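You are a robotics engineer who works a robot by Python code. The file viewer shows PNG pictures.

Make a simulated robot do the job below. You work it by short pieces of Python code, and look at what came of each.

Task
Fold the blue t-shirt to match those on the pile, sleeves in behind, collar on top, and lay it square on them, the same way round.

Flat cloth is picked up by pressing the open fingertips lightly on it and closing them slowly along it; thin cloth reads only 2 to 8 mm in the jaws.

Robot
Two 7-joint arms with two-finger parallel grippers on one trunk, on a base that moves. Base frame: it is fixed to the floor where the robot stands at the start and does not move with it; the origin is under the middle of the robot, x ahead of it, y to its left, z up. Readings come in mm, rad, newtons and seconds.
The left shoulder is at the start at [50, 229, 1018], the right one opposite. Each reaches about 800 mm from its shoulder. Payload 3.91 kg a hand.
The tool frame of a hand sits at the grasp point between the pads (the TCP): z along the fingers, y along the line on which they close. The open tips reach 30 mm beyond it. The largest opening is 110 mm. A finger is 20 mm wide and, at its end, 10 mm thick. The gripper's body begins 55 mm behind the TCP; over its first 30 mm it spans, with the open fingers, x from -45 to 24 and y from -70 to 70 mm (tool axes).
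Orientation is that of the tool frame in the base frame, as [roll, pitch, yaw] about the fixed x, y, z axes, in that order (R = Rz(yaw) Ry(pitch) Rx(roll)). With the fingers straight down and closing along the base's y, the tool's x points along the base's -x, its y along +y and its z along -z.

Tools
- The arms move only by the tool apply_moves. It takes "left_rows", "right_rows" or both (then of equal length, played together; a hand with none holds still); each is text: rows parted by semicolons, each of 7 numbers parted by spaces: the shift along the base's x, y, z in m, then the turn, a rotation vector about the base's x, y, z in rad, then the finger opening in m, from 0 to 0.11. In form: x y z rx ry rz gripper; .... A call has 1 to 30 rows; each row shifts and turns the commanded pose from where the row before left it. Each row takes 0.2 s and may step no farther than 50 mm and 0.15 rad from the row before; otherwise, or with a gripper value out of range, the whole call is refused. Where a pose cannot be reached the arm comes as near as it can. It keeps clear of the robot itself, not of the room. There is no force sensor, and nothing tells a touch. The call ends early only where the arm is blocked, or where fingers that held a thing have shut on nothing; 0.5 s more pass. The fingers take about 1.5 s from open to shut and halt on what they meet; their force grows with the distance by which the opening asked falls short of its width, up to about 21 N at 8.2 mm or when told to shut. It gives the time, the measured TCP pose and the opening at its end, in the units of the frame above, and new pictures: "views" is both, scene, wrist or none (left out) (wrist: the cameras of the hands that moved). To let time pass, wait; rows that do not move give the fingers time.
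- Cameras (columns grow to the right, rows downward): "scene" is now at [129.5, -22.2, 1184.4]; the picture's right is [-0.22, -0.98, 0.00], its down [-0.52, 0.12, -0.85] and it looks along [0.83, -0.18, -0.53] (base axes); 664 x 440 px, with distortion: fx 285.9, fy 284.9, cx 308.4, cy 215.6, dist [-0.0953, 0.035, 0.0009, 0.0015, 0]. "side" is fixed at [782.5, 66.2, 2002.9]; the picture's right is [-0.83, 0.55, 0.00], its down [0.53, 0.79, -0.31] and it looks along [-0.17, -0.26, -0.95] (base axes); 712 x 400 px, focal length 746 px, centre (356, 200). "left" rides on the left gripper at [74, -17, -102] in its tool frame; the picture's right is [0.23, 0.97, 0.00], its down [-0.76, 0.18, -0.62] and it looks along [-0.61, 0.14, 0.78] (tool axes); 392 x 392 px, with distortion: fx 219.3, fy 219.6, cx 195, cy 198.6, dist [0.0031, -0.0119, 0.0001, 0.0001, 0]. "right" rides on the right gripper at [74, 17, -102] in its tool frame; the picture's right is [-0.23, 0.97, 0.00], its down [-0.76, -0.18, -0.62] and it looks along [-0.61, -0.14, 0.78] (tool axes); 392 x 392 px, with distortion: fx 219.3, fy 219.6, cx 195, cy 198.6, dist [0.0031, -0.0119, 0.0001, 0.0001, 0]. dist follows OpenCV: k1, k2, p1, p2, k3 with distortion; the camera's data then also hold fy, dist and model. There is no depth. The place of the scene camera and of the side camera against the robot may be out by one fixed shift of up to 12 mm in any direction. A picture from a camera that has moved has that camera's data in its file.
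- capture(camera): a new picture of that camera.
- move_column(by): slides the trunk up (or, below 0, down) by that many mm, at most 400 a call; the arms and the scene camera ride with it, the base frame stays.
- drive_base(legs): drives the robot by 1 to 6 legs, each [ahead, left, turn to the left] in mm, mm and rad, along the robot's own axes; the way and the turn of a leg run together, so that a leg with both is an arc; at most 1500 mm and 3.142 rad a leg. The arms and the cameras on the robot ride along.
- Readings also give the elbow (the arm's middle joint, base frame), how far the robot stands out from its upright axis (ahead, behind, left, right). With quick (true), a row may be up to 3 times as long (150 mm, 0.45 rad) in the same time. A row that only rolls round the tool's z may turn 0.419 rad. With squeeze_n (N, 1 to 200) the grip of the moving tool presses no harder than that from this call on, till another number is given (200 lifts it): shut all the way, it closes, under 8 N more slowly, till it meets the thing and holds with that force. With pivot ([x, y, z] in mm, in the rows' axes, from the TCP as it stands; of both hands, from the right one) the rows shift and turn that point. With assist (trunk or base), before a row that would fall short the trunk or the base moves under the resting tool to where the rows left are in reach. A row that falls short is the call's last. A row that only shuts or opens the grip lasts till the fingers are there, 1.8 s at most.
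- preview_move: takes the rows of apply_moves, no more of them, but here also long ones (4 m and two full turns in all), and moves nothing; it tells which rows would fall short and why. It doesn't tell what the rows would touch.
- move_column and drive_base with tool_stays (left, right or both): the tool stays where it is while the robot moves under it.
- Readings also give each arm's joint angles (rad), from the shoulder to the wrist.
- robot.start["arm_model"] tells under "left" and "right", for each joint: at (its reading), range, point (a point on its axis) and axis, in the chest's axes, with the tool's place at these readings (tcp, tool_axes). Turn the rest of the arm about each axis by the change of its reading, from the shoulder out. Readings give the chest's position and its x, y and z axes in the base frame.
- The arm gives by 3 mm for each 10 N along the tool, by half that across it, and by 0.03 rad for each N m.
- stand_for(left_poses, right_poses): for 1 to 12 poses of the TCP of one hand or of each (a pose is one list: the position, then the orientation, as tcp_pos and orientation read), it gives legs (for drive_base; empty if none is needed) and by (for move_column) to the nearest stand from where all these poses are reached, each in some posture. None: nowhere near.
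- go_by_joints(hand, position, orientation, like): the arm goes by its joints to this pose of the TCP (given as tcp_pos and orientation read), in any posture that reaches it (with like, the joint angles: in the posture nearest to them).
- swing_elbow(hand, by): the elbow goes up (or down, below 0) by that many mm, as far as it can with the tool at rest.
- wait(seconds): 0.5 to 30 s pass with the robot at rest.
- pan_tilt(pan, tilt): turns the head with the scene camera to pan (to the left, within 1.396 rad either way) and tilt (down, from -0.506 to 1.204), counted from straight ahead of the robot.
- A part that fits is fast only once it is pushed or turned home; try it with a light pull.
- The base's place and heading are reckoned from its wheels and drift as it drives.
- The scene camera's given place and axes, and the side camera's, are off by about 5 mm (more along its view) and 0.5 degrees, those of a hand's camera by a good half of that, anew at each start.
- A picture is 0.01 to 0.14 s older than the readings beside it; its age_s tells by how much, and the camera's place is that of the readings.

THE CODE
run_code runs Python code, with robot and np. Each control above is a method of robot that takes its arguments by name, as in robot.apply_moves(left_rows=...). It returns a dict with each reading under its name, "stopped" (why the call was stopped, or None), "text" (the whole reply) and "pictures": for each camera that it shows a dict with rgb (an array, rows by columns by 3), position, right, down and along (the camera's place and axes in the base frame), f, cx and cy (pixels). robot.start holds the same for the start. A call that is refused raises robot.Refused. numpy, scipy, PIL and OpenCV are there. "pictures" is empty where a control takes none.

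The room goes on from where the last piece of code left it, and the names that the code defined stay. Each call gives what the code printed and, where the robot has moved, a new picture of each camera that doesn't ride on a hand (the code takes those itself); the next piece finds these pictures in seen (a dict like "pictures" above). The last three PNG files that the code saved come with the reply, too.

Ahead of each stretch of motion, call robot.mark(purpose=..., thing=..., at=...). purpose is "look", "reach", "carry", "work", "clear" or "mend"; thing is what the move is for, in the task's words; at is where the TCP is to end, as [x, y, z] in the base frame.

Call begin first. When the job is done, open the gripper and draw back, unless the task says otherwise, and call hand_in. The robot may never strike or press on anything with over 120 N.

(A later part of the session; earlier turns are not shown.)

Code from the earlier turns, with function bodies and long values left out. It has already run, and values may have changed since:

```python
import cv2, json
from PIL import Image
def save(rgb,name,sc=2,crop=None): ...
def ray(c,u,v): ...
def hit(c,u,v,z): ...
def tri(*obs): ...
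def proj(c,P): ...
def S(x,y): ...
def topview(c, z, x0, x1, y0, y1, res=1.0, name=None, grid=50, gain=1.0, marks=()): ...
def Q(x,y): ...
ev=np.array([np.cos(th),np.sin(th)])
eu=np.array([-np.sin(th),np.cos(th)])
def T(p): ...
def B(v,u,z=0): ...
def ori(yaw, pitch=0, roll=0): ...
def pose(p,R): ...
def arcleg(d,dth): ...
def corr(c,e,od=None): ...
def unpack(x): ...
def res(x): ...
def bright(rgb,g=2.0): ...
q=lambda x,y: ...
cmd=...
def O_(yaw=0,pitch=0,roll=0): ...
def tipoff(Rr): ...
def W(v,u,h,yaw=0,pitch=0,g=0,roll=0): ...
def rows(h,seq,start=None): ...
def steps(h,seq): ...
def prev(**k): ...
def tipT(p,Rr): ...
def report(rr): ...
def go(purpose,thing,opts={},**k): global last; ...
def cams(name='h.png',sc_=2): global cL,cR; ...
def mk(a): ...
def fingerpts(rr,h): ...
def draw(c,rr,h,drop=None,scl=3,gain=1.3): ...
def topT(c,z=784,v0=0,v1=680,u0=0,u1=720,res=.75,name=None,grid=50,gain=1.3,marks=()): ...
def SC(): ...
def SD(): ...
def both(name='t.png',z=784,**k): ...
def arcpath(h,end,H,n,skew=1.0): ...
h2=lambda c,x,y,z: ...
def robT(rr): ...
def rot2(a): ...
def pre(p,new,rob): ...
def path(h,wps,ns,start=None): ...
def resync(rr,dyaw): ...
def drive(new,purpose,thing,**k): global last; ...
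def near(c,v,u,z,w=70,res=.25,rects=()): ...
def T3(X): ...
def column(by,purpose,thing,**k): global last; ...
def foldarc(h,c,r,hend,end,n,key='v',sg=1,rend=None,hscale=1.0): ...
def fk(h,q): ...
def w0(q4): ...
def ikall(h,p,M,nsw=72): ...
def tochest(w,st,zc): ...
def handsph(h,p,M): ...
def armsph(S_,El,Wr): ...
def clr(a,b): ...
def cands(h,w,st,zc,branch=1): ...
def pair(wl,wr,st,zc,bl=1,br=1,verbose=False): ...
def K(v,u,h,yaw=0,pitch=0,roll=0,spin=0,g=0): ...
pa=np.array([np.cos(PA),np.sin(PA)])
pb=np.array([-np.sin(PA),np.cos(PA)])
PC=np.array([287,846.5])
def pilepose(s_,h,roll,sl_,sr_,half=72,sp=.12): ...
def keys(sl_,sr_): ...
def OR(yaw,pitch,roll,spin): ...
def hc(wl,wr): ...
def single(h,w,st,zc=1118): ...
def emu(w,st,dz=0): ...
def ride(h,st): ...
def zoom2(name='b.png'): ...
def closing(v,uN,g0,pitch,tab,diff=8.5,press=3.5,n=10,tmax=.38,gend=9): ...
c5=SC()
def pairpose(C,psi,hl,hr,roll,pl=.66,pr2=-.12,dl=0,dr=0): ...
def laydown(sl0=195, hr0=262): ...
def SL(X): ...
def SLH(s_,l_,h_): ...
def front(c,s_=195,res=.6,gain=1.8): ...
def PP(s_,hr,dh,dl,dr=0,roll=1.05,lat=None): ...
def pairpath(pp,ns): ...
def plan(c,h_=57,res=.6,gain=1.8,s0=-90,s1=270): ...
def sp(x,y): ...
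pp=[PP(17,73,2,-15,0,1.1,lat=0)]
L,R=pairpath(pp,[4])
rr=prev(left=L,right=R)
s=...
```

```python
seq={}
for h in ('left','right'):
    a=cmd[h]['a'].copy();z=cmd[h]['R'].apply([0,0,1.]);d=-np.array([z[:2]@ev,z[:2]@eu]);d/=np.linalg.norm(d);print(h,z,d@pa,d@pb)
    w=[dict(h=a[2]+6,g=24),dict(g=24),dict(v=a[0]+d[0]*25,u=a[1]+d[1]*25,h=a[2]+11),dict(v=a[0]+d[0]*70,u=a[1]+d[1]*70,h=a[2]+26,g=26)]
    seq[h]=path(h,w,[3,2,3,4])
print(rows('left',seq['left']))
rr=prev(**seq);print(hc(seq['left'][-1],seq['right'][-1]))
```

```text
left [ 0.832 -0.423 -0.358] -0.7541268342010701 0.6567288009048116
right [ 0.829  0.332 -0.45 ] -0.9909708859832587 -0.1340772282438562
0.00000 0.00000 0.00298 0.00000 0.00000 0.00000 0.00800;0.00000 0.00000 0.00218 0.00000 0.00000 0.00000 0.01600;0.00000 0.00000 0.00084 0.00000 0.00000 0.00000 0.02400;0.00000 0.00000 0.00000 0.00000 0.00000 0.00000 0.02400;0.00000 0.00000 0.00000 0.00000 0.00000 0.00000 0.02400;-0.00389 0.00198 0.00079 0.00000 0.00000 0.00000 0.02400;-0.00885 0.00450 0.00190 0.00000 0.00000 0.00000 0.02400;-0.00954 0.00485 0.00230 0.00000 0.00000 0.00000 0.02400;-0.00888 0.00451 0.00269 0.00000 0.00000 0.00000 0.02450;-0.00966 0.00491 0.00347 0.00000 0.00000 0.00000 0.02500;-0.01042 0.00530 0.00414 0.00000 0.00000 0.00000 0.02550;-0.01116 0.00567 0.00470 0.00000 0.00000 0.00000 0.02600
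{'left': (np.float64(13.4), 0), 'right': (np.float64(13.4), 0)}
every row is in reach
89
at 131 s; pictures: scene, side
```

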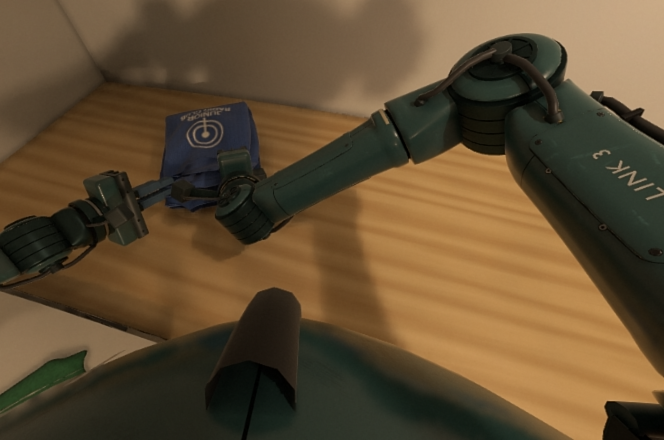

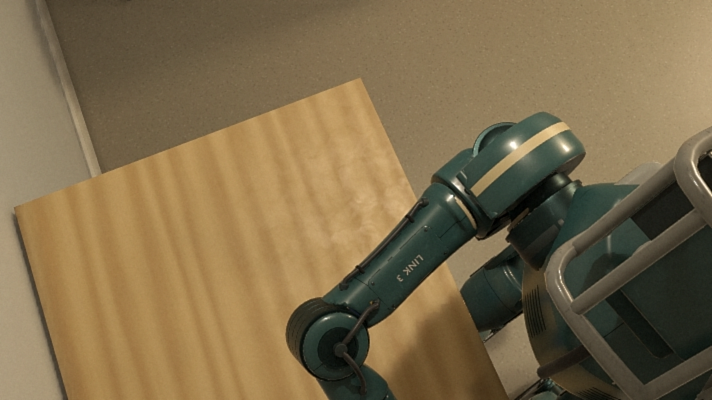

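```python
go('clear','folded blue t-shirt on the pile',**seq)
cams();s=SC();save(bright(s['rgb'],1.5),'s.png',4,(110,70,330,240))
```

```text
t 134.4 stopped None chest [387.0, 108.5, 1116.7]
left tip [192.5 929.1 100.6] err [ 0.1 -0.1 -0.4] rot err 0.001 grip 23.8 q [-0.925, 1.23, 0.414, 2.306, -2.531, 0.138, -0.815] elbow [347.0, 631.0, 1044.0]
right tip [269.6 760.6  99.6] err [0.2 0.1 0.5] rot err 0.005 grip 26.8 q [1.623, -0.03, -2.079, 1.953, -2.834, 1.443, 0.55] elbow [755.9, -75.9, 1123.9]
at 134 s; pictures: scene, side, h.png, s.png
```

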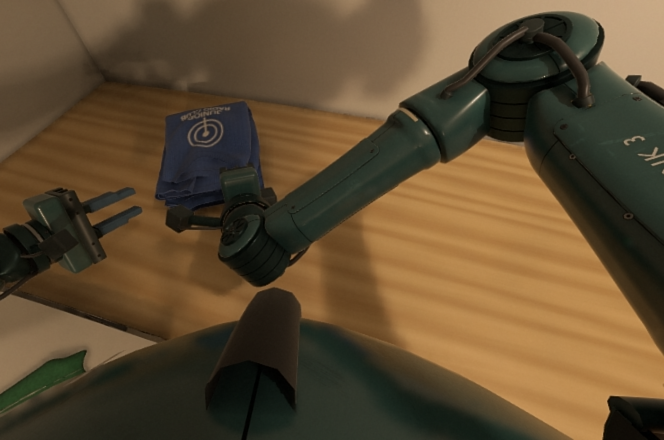

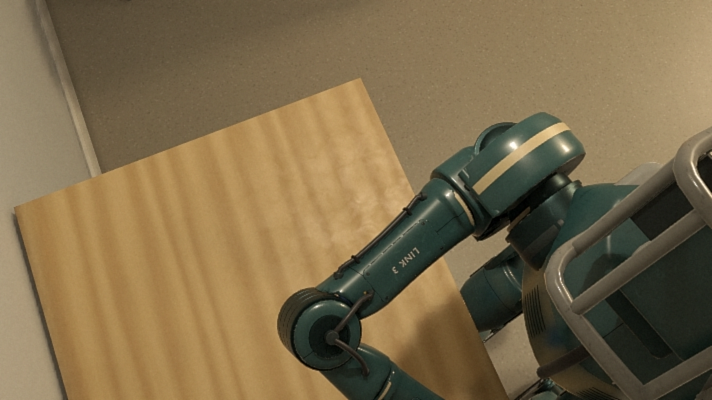

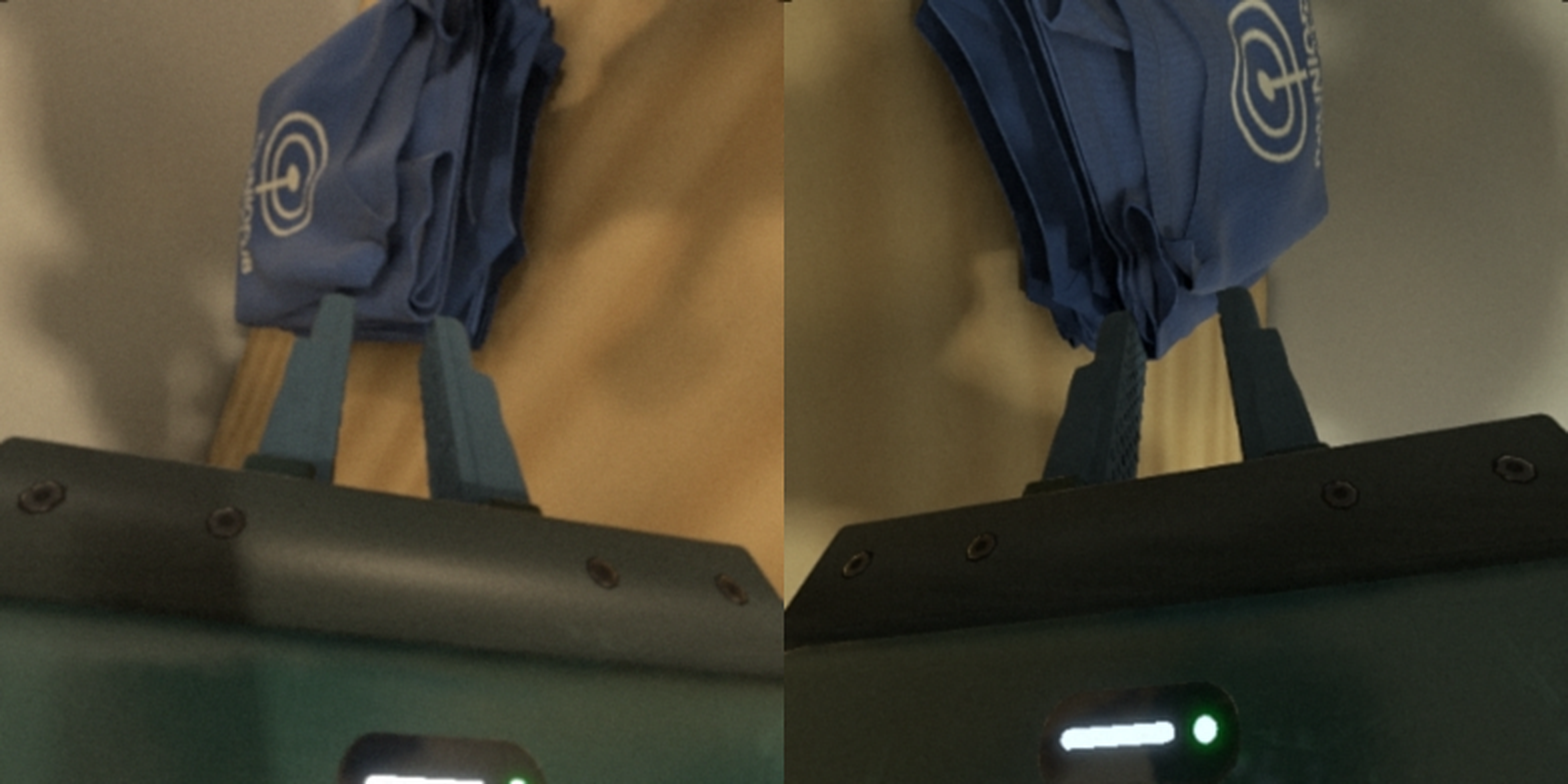

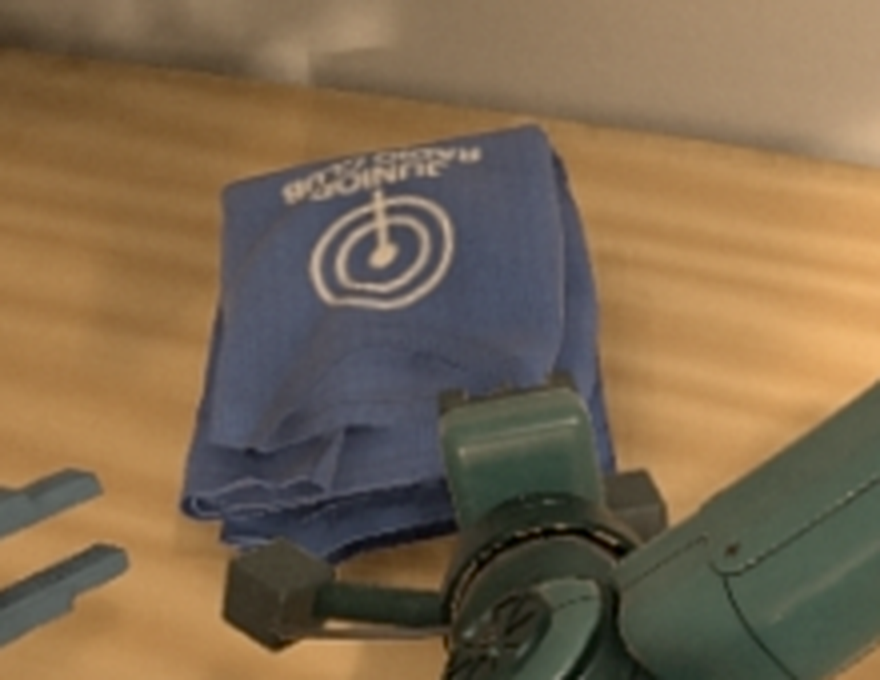

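```python
def up(c,box,k,rot=0,g=2):
    x0,y0,x1,y1=box;im=cv2.resize(bright(c['rgb'],g)[y0:y1,x0:x1],None,fx=k,fy=k,interpolation=cv2.INTER_CUBIC)
    return np.ascontiguousarray(np.rot90(im,rot))
Image.fromarray(up(cL,(105,0,295,190),5,-1)).save('a.png');Image.fromarray(up(cR,(55,0,285,190),5,1)).save('b.png')
Image.fromarray(np.hstack([plan(c5),plan(s,85),plan(s,65)])).save('c.png')
cL1,cR1,s1_=cL,cR,s
```

```text
at 134 s; pictures: a.png, b.png, c.png
```

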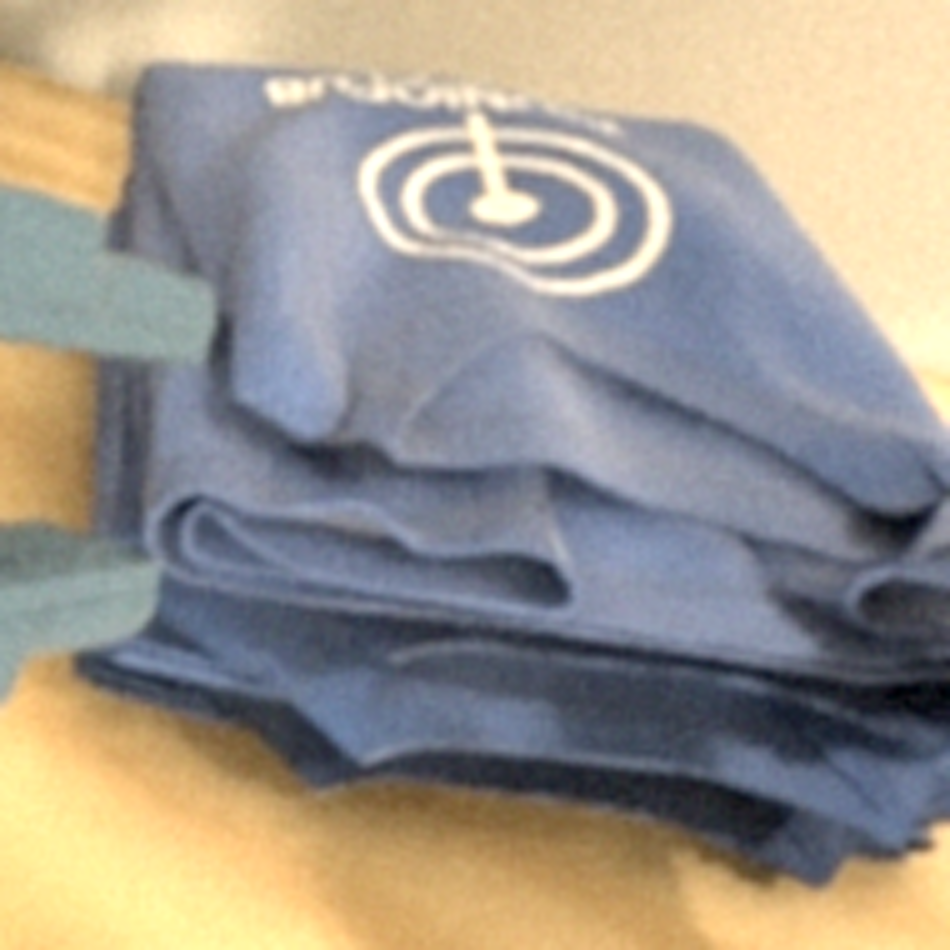

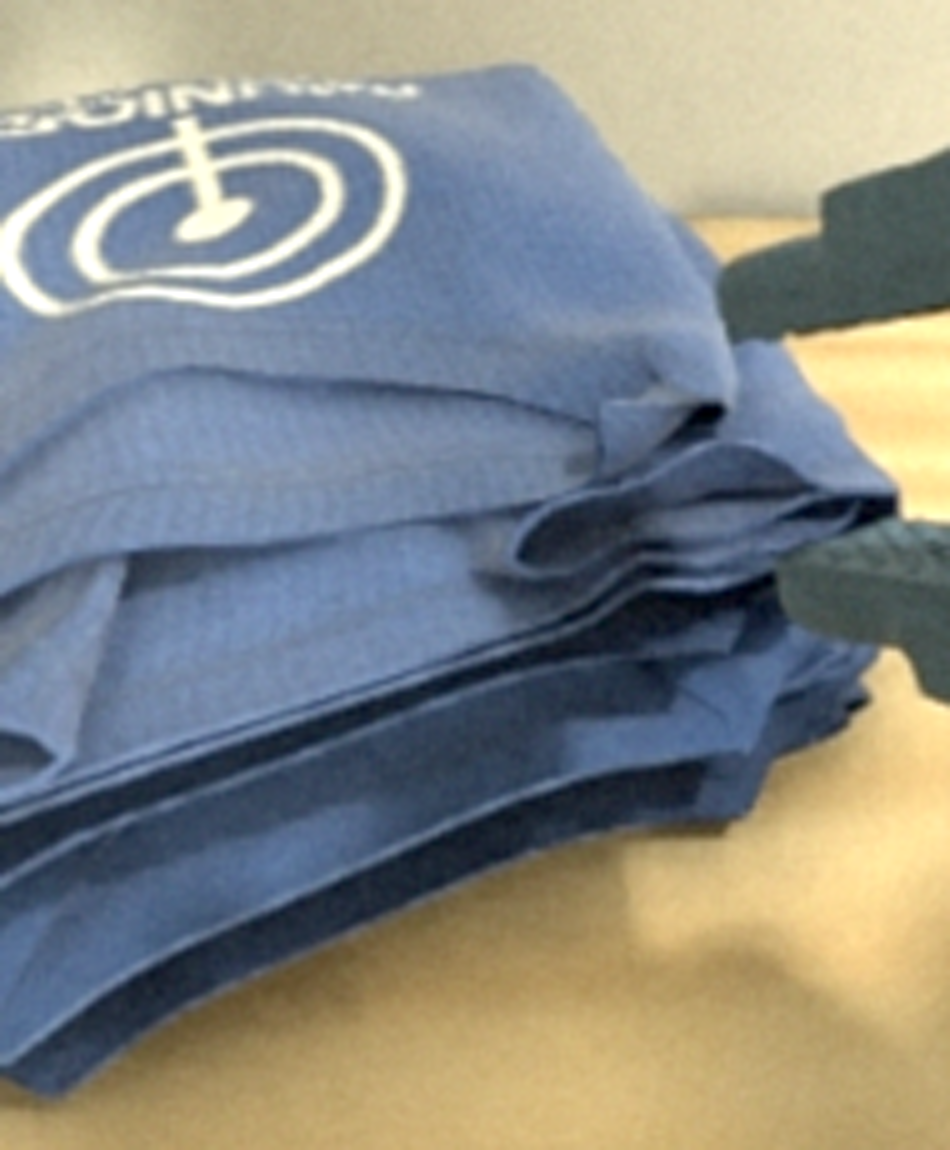

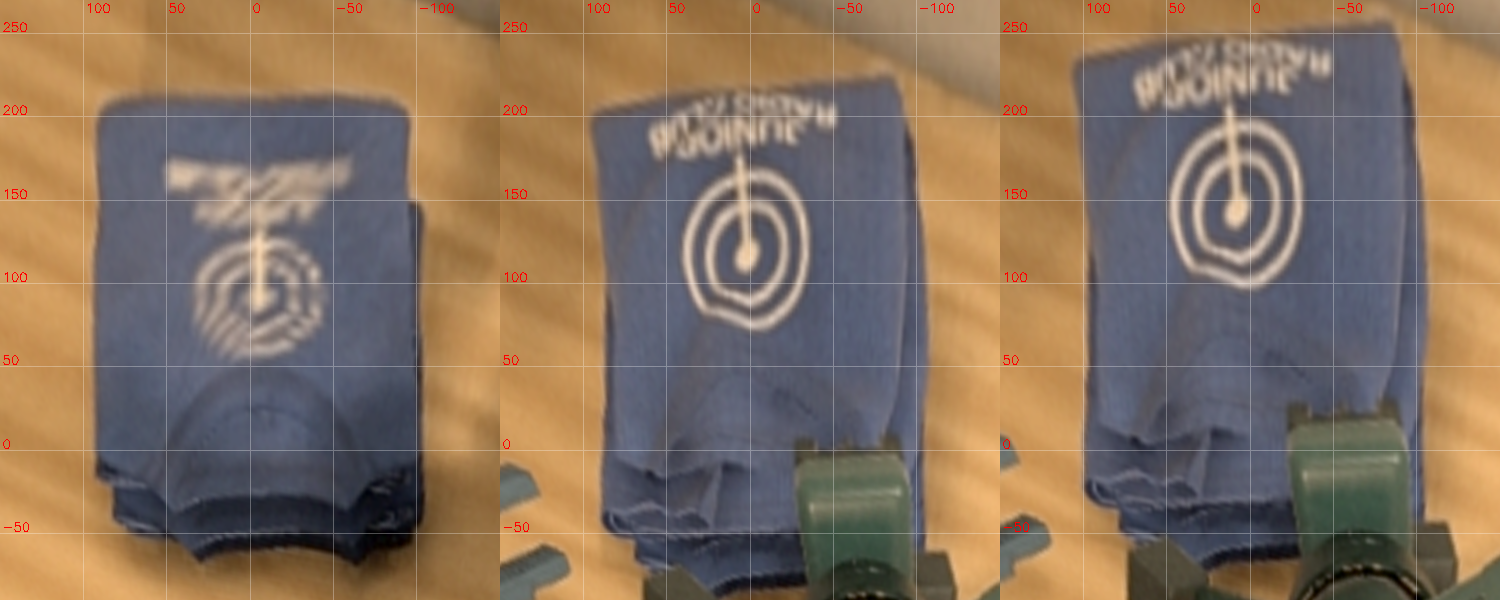

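```python
def al(c,r): return (cL,105+r/5,(949-c)/5)
def br(c,r): return (cR,55+(1149-r)/5,c/5)
for n,o in (('print',[al(503,207),br(213,222),sp(381,256)]),('apex',[al(540,337),br(185,368)]),('backedge',[al(548,470),br(127,555),sp(340,430)]),('hemL',[al(572,595),br(70,765),sp(335,490)]),('hemR',[al(848,603),br(512,560)]),('neckR',[al(925,470),br(600,402)]),
  ('shL',[al(300,438),sp(245,450)]),('shL2',[al(238,400),sp(210,440)]),('hemcornerL',[al(148,540),sp(184,505)]),('farL',[al(145,68),sp(224,188)]),('farR',[al(705,125),br(530,66),sp(538,126)]),('ringnear',[al(570,291),br(230,303),sp(388,307)]),('pileneckR',[al(880,835),br(750,750)])):
    x=tri(*o);print(n,SL(x[0]),[float(k) for k in x[1]])
print(SL(s['position']))
```

```text
print [105.7  -1.2  90.6] [2.2, 3.3, 1.7]
apex [44.5  6.  84.1] [1.5, 1.5]
backedge [-4.3 18.2 79.4] [1.7, 2.9, 2.1]
hemL [-36.8  23.1  74. ] [3.0, 2.6, 0.4]
hemR [-24.4 -30.1  76. ] [1.4, 1.4]
neckR [  0.9 -51.2  88.4] [4.1, 4.1]
shL [-6.2 65.7 78.4] [1.1, 1.1]
shL2 [-3.9 79.3 84.2] [0.2, 0.2]
hemcornerL [-30.1  93.8  69.6] [1.4, 1.4]
farL [189.8  90.9  89.7] [0.3, 0.3]
farR [192.  -89.5 100.6] [2.6, 3.9, 1.7]
ringnear [63.9 -3.8 88.9] [1.8, 3.5, 2.4]
pileneckR [-33.1 -61.9  28.6] [1.9, 1.9]
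[-403.4 -113.1  469.8]
at 134 s; pictures: none, as the robot has not moved
```

```python
Image.fromarray(np.hstack([plan(c,81,res=.4,s0=-80,s1=150,gain=2.2) for c in (cL,cR)])).save('a.png')
Image.fromarray(np.hstack([plan(c5,57,res=.4,s0=-80,s1=150,gain=2.2),plan(s,81,res=.4,s0=-80,s1=150,gain=2.2)])).save('b.png')
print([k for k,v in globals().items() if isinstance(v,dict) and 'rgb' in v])
```

```text
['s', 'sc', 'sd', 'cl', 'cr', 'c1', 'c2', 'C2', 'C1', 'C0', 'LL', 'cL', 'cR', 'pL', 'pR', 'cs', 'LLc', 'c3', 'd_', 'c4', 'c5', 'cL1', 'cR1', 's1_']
at 134 s; pictures: a.png, b.png
```

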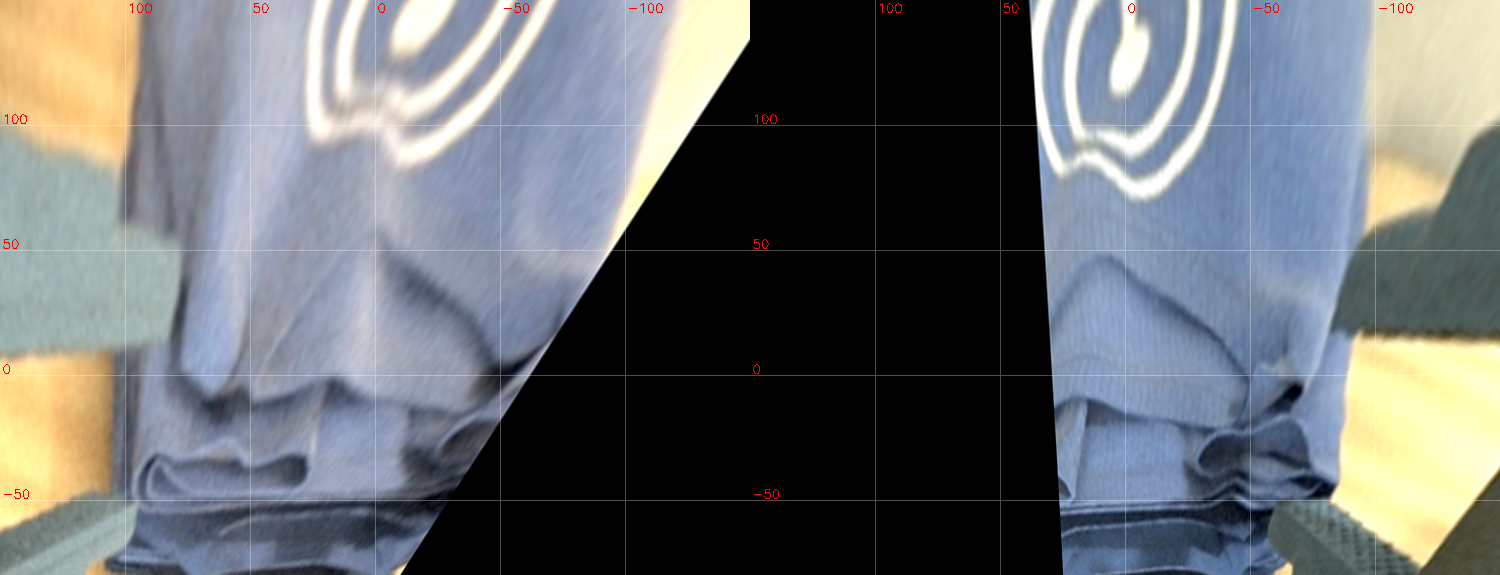

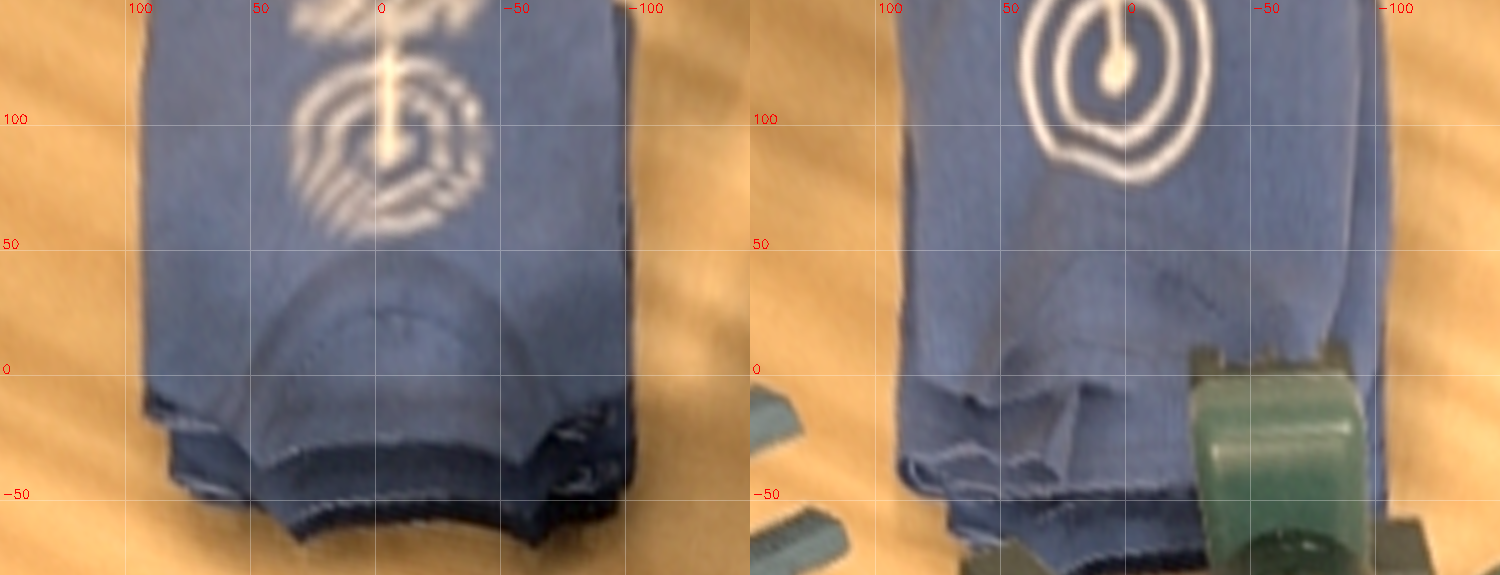

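```python
ims=[]
for k in ['sc','c1','c2','c3','cs','d_','sd','C0','C1','C2','LL','LLc','pL','pR','cl','cr']:
    im=cv2.resize(bright(globals()[k]['rgb'],1.3),(400,280));cv2.putText(im,k,(5,20),0,.7,(255,0,0),2);ims.append(im)
Image.fromarray(np.vstack([np.hstack(ims[i:i+4]) for i in range(0,16,4)])).save('a.png')
import glob,os;print(sorted(glob.glob('*.png'),key=os.path.getmtime))
```

```text
['t0.png', 't.png', 'h.png', 's.png', 'c.png', 'b.png', 'a.png']
at 134 s; pictures: a.png
```

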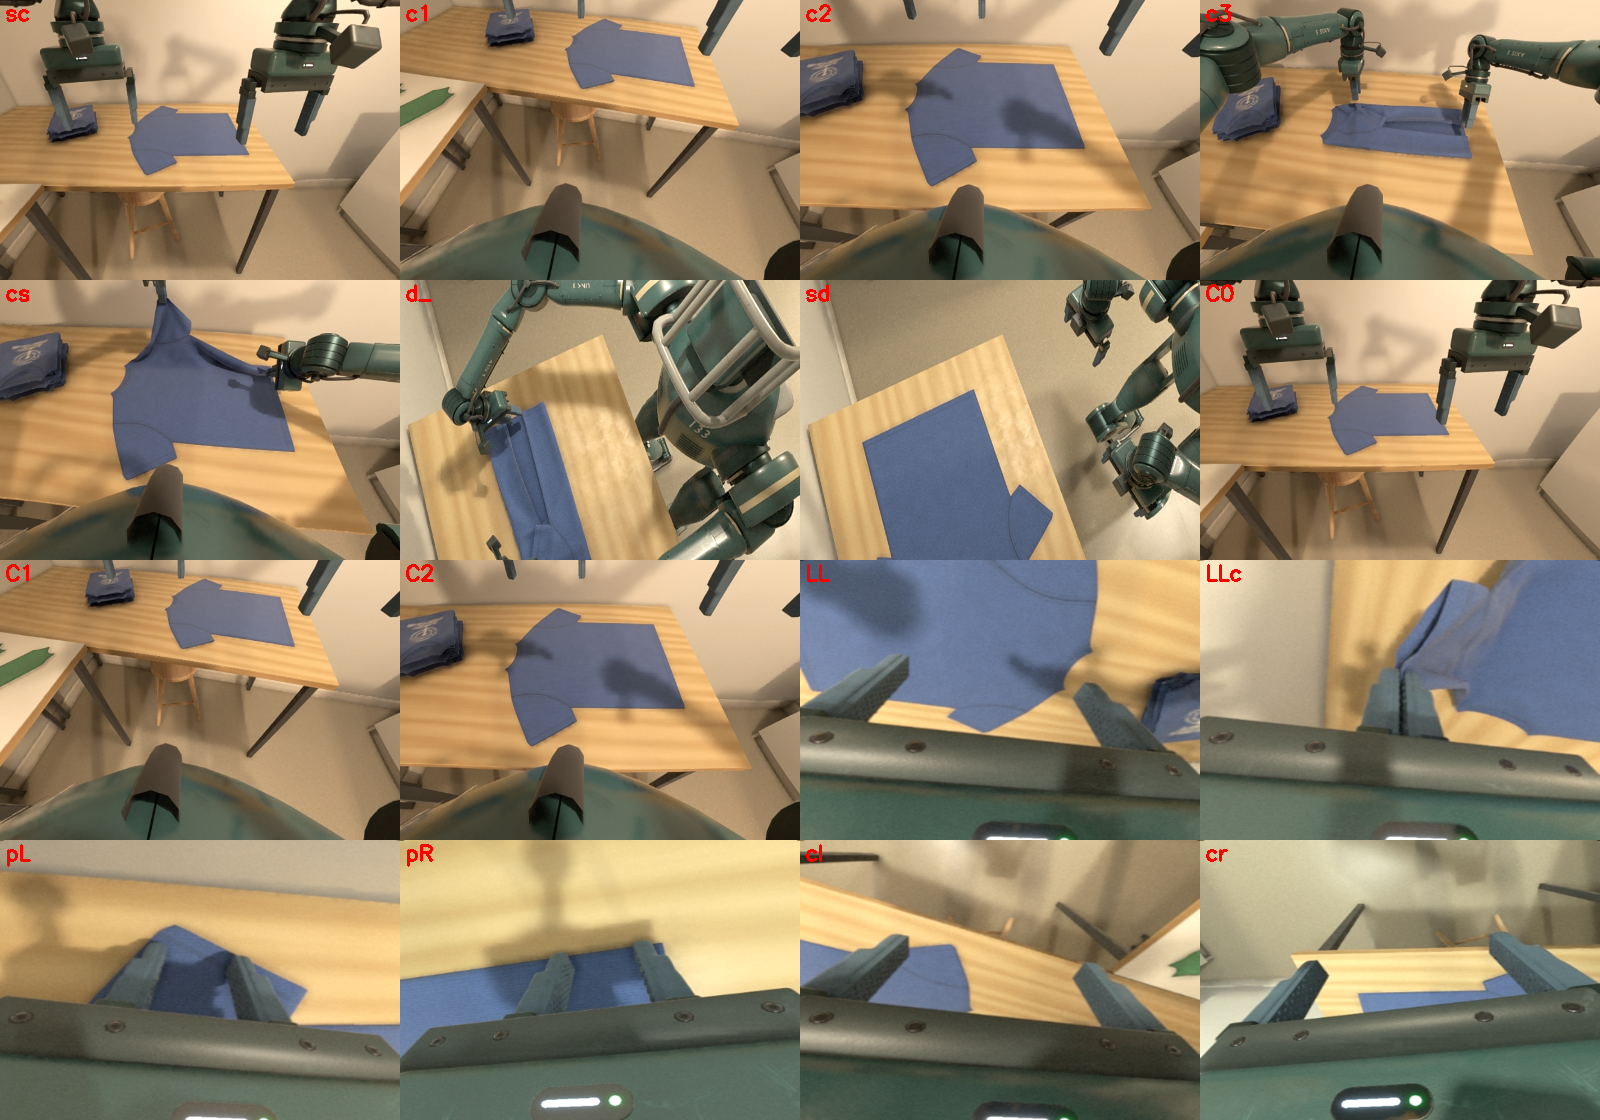

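```python
def RS(s_,l_,h_,**k):
    q=PC+pa*s_+pb*l_;return dict(v=q[0],u=q[1],h=h_,**k)
R=path('right',[RS(-42,2,90,roll=1.22,pitch=-.12,g=22)],[5])
rr=prev(right=R);print([hc(cmd['left'],w) for w in R])
R2=path('right',[RS(16,2,80)],[4],start=R[-1]);print([hc(cmd['left'],w) for w in R2])
R3=path('right',[RS(-8,0,84),RS(-60,-8,95)],[2,3],start=R2[-1]);print([hc(cmd['left'],w) for w in R3])
rr=prev(right=R+R2+R3)
w=R2[-1]
for n,o in (('body low',[[x,y,-55] for x in(-45,24) for y in(-70,70)]),('cam',[[74,17,-102]]),('tips',[[0,y,30] for y in(-21,-11,11,21)])):
    print(n,[SL(w['p']+w['R'].apply(q)) for q in o])
```

```text
{'right': (np.float64(14.6), 0.024)}
every row is in reach
[75, 62, 49, 37, 26]
[31, 38, 43, 38]
[43, 42, 36, 32, 32]
{'right': (np.float64(20.3), 0.024)}
every row is in reach
body low [array([-82.5, -50.1,  41.5]), array([-34.4, -50.2, 173. ]), array([-90.3,  18.4,  44.4]), array([-42.2,  18.4, 175.8])]
cam [array([-109.8,   62.4,  144.2])]
tips [array([ 8.5,  4.8, 60.4]), array([11.9,  4.7, 69.8]), array([19.5,  4.7, 90.4]), array([23. ,  4.7, 99.8])]
at 134 s; pictures: scene, side
```

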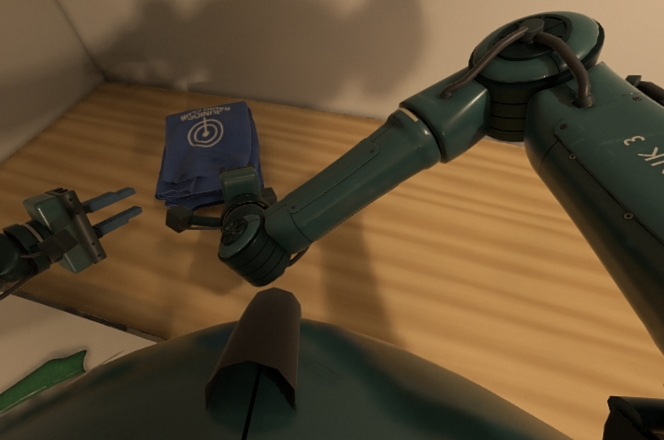

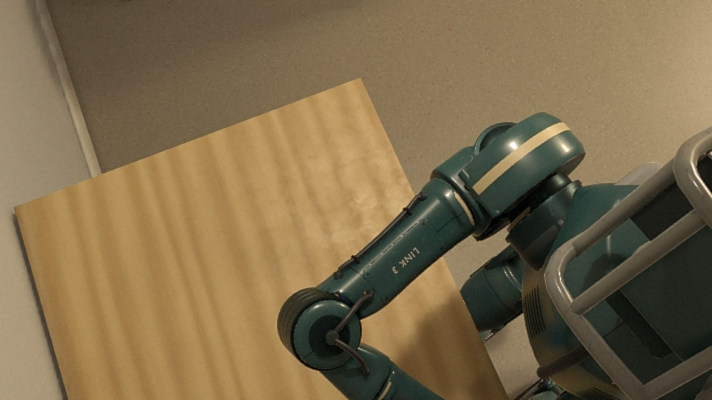

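```python
R=path('right',[RS(-48,-18,93,roll=1.19,g=22),RS(-28,0,88,roll=1.22)],[4,3])
print([hc(cmd['left'],w) for w in R],steps('right',R))
go('mend','collar of the blue t-shirt',right=R)
cams();s=SC()
Image.fromarray(up(cL,(105,0,295,190),5,-1)).save('a.png');Image.fromarray(up(cR,(75,30,285,220),5,1)).save('b.png')
```

```text
[73, 60, 49, 41, 35, 32, 32] (np.float64(16.2), 0.023)
t 136.3 stopped None chest [387.0, 108.5, 1116.2]
left tip [192.4 929.  100.6] err [ 0.  -0.2 -0.4] rot err 0.0 grip 23.8 q [-0.916, 1.222, 0.41, 2.307, -2.48, 0.145, -0.867] elbow [345.1, 630.0, 1042.0]
right tip [261.1 835.3  89. ] err [-0.3  0.5  1. ] rot err 0.005 grip 23.6 q [1.576, -0.286, -2.138, 1.66, -2.862, 1.438, 0.595] elbow [735.0, 0.0, 1107.1]
at 136 s; pictures: scene, side, h.png, a.png, b.png
```

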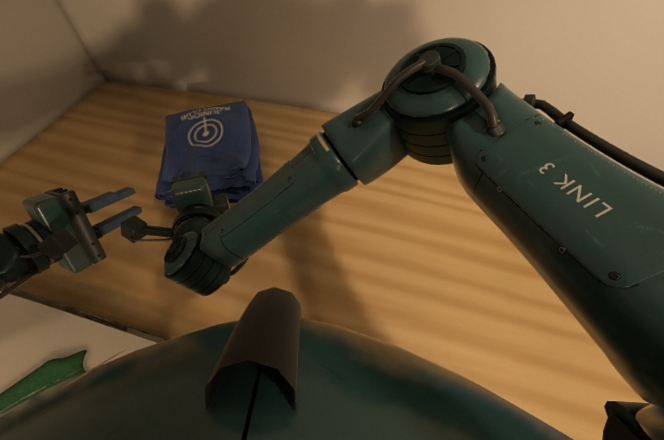

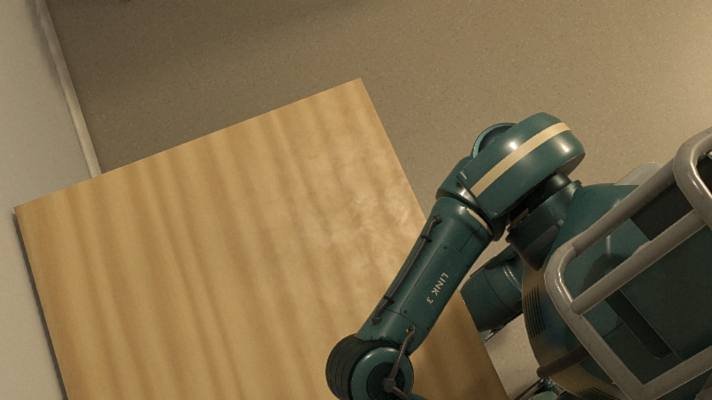

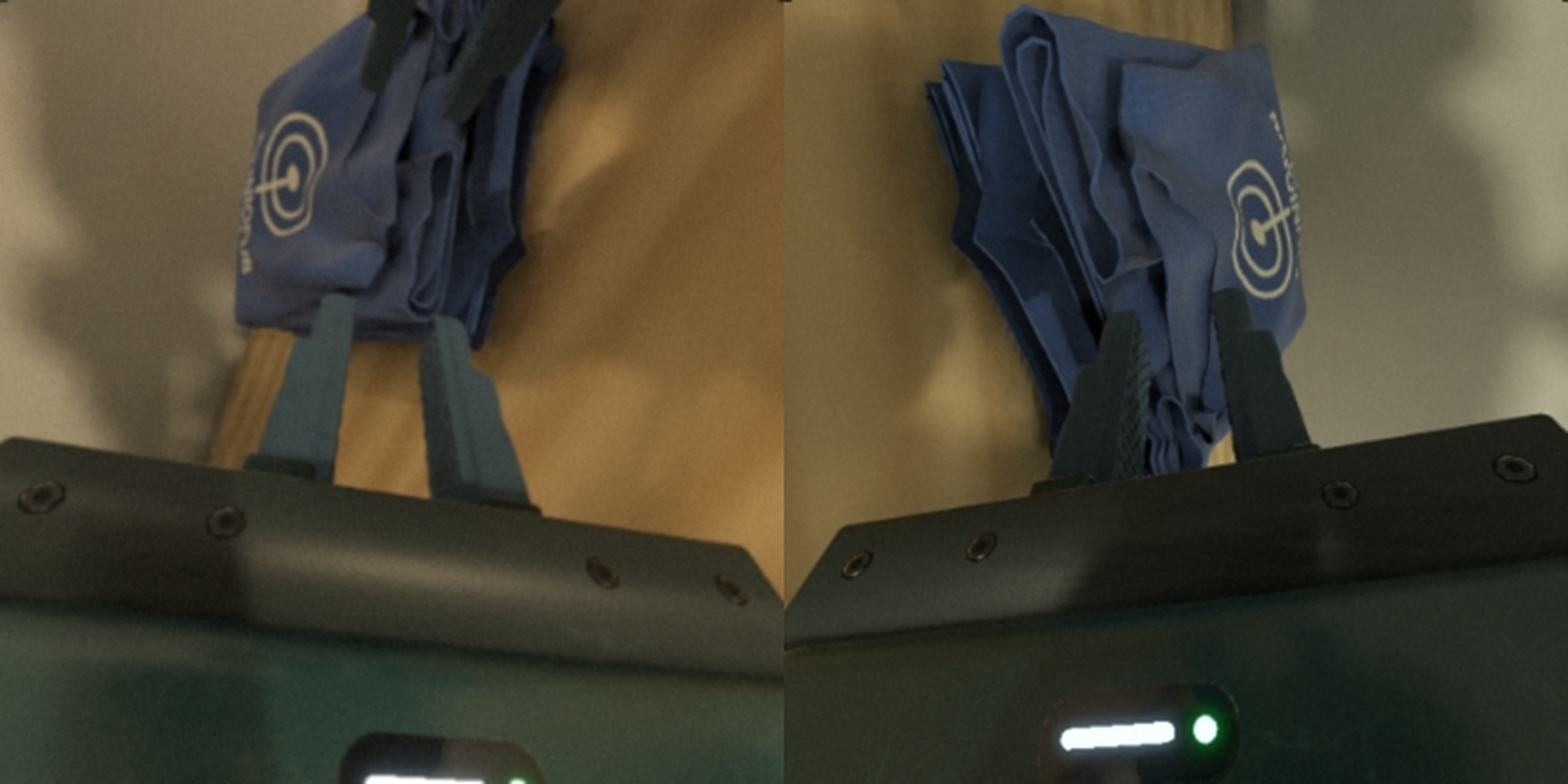

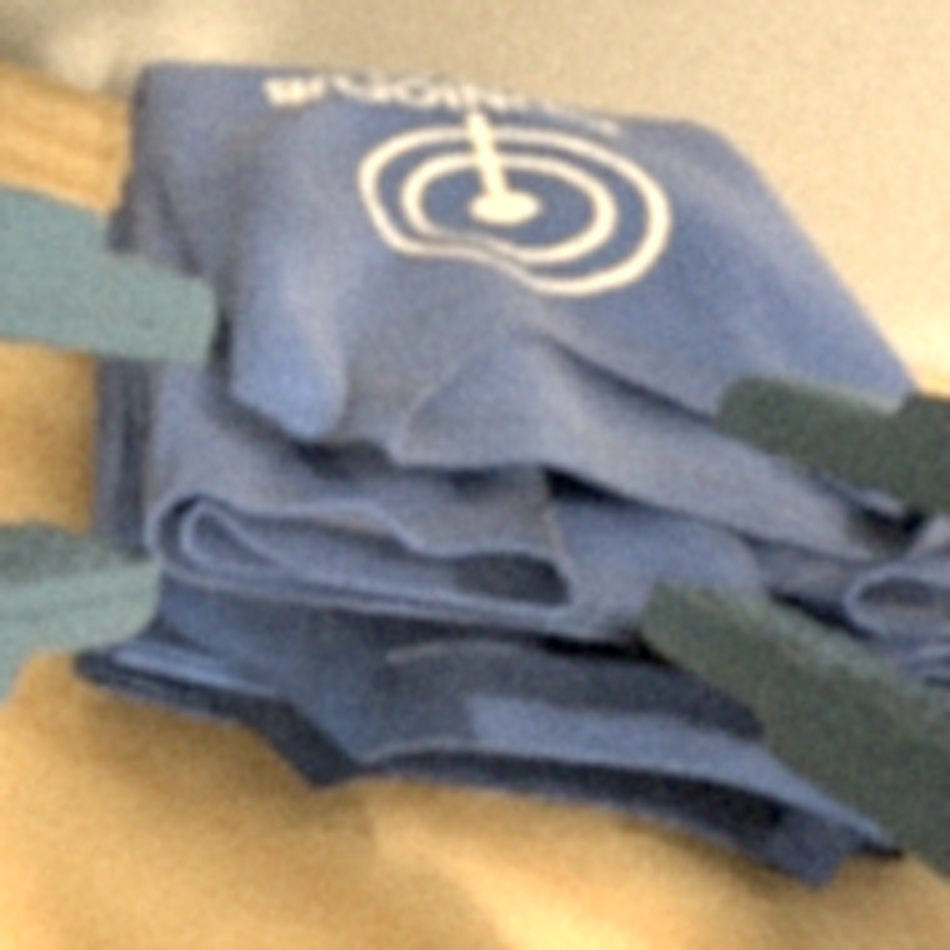

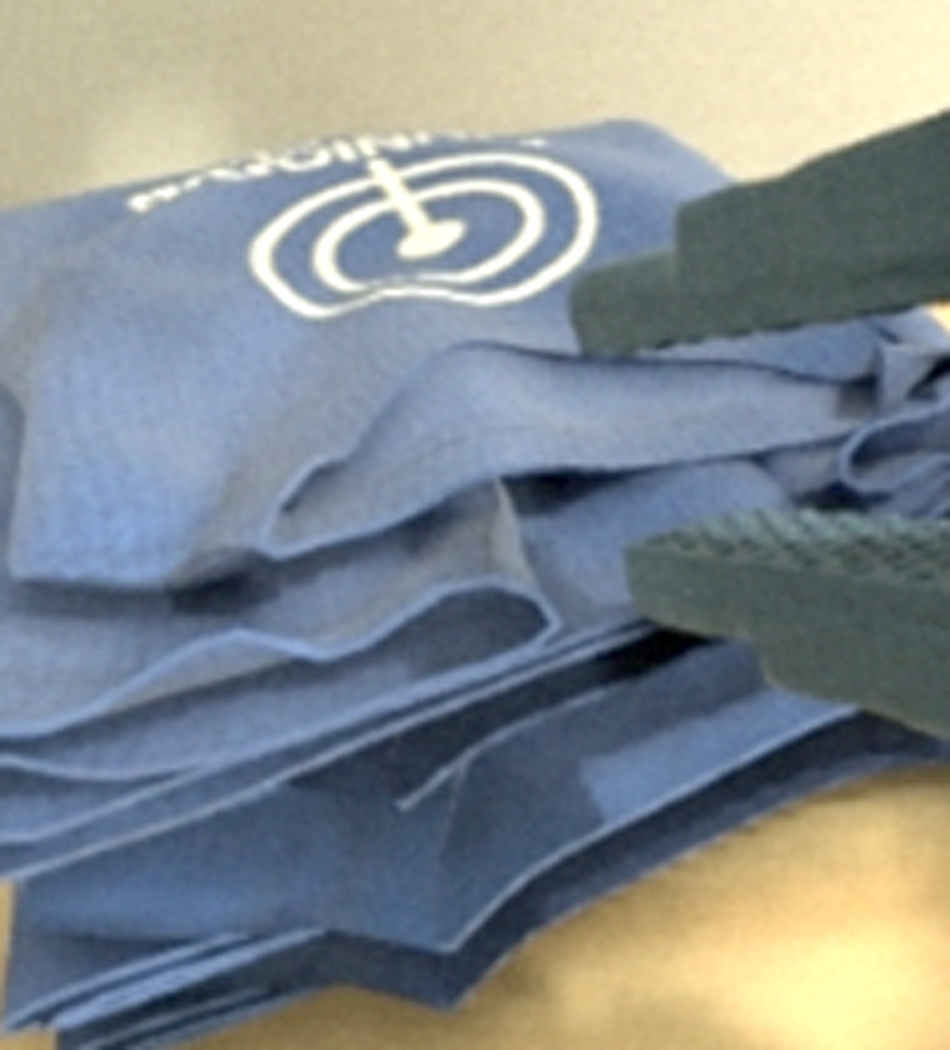

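```python
def bo(c,r): return (cR1,55+(1149-r)/5,c/5)
def bn(c,r): return (cR,75+(1049-r)/5,30+c/5)
for n,o in (('print',[bo(213,222),bn(432,240)]),('apex',[bo(185,368),bn(470,343)]),('junction',[bo(127,555),bn(497,478)]),('junction+L',[al(548,470),bn(497,478)]),('hemL',[bo(70,765),bn(555,625)]),('hemR',[bo(512,560),bn(843,462)]),('neckR',[bo(600,402),bn(878,347)]),('neckL',[al(392,462),bn(262,548)]),
   ('shadow',[bo(440,525),bn(735,463)]),('shadowL',[al(738,538),bn(735,463)]),('lowtip',[al(655,585),bn(626,550)]),('uptip',[al(722,430),bn(580,350)])):
    x=tri(*o);print(n,SL(x[0]),[float(k) for k in x[1]])
w=cmd['right']
print([SL(w['p']+w['R'].apply(q)) for q in [[10,y,30] for y in(-22,-12,12,22)]])
def ray_at_s(o,s_):
    p,d=ray(*o);a=SL(p).astype(float);b=SL(p+d*200).astype(float);return np.round(a+(b-a)*(s_-a[0])/(b[0]-a[0]),1)
for n,o in (('edge',bn(560,470)),('edge',bn(620,470)),('edge',bn(700,458)),('hem',bn(620,622)),('hem',bn(560,642))):
    print(n,[ray_at_s(o,k) for k in ((-12,-6,0) if n=='edge' else (-36,-30,-24))])
for n,o in (('edge',bo(200,548)),('edge',bo(270,543)),('edge',bo(350,533))): print(n,[ray_at_s(o,k) for k in (-12,-6,0)])
```

```text
print [107.9  -2.2  86.6] [0.0, 0.0]
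apex [51.9  6.7 79.6] [0.3, 0.3]
junction [ 5.2 17.3 72.7] [0.6, 0.6]
junction+L [-6.2 20.3 80.7] [1.6, 1.6]
hemL [-36.4  23.6  71. ] [0.4, 0.4]
hemR [-23.6 -30.   74.9] [1.0, 1.0]
neckR [ -2.4 -51.2  85.3] [0.2, 0.2]
neckL [-16.5  52.9  83.3] [1.0, 1.0]
shadow [  2.2 -23.9  66.4] [0.3, 0.3]
shadowL [ -8.  -18.4  74.4] [1.9, 1.9]
lowtip [-37.9  13.9  81.9] [1.4, 1.4]
uptip [-31.5  15.  107.9] [2.0, 2.0]
[array([-37. ,  12.6,  67.9]), array([-33.6,  12.7,  77.3]), array([-25.3,  12.7,  99.8]), array([-21.9,  12.6, 109.2])]
edge [array([-12. ,  12.9,  80.7]), array([-6. , 10.9, 77.7]), array([ 0. ,  8.9, 74.6])]
edge [array([-12. ,   3.7,  78.3]), array([-6. ,  1.3, 75.2]), array([ 0. , -1.1, 72.1])]
edge [array([-12. ,  -9.9,  77. ]), array([ -6. , -12.8,  73.8]), array([  0. , -15.8,  70.7])]
hem [array([-36. ,  14.8,  68.4]), array([-30. ,  12.5,  64.2]), array([-24. ,  10.2,  60. ])]
hem [array([-36. ,  23.2,  68.4]), array([-30. ,  21.3,  64.1]), array([-24. ,  19.4,  59.9])]
edge [array([-12. ,   6.7,  80.9]), array([-6. ,  7.3, 77.2]), array([ 0. ,  7.9, 73.6])]
edge [array([-12. ,  -1.1,  79.1]), array([-6. , -0.8, 75.3]), array([ 0. , -0.5, 71.6])]
edge [array([-12. , -11. ,  77.7]), array([ -6. , -11.1,  73.9]), array([  0. , -11.1,  70.1])]
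at 136 s; pictures: none, as the robot has not moved
```

```python
R=path('right',[RS(-12,0,81),RS(0,0,79),RS(15,0,79)],[2,2,2])
print([hc(cmd['left'],w) for w in R],steps('right',R))
go('mend','collar of the blue t-shirt',right=R)
cams();s=SC()
Image.fromarray(up(cL,(105,0,295,190),5,-1)).save('a.png');Image.fromarray(up(cR,(75,30,285,220),5,1)).save('b.png')
```

```text
[37, 42, 45, 45, 43, 40] (np.float64(9.6), 0)
t 138.0 stopped None chest [386.5, 108.3, 1119.6]
left tip [192.2 928.8 100.9] err [-0.3 -0.3 -0.1] rot err 0.002 grip 23.8 q [-0.899, 1.218, 0.386, 2.3, -2.489, 0.14, -0.871] elbow [344.9, 630.0, 1043.0]
right tip [299.5 852.9  81. ] err [-1.   0.1  2. ] rot err 0.005 grip 22.8 q [1.567, -0.304, -2.182, 1.499, -2.862, 1.293, 0.597] elbow [732.8, 4.1, 1107.0]
at 139 s; pictures: scene, side, h.png, a.png, b.png
```

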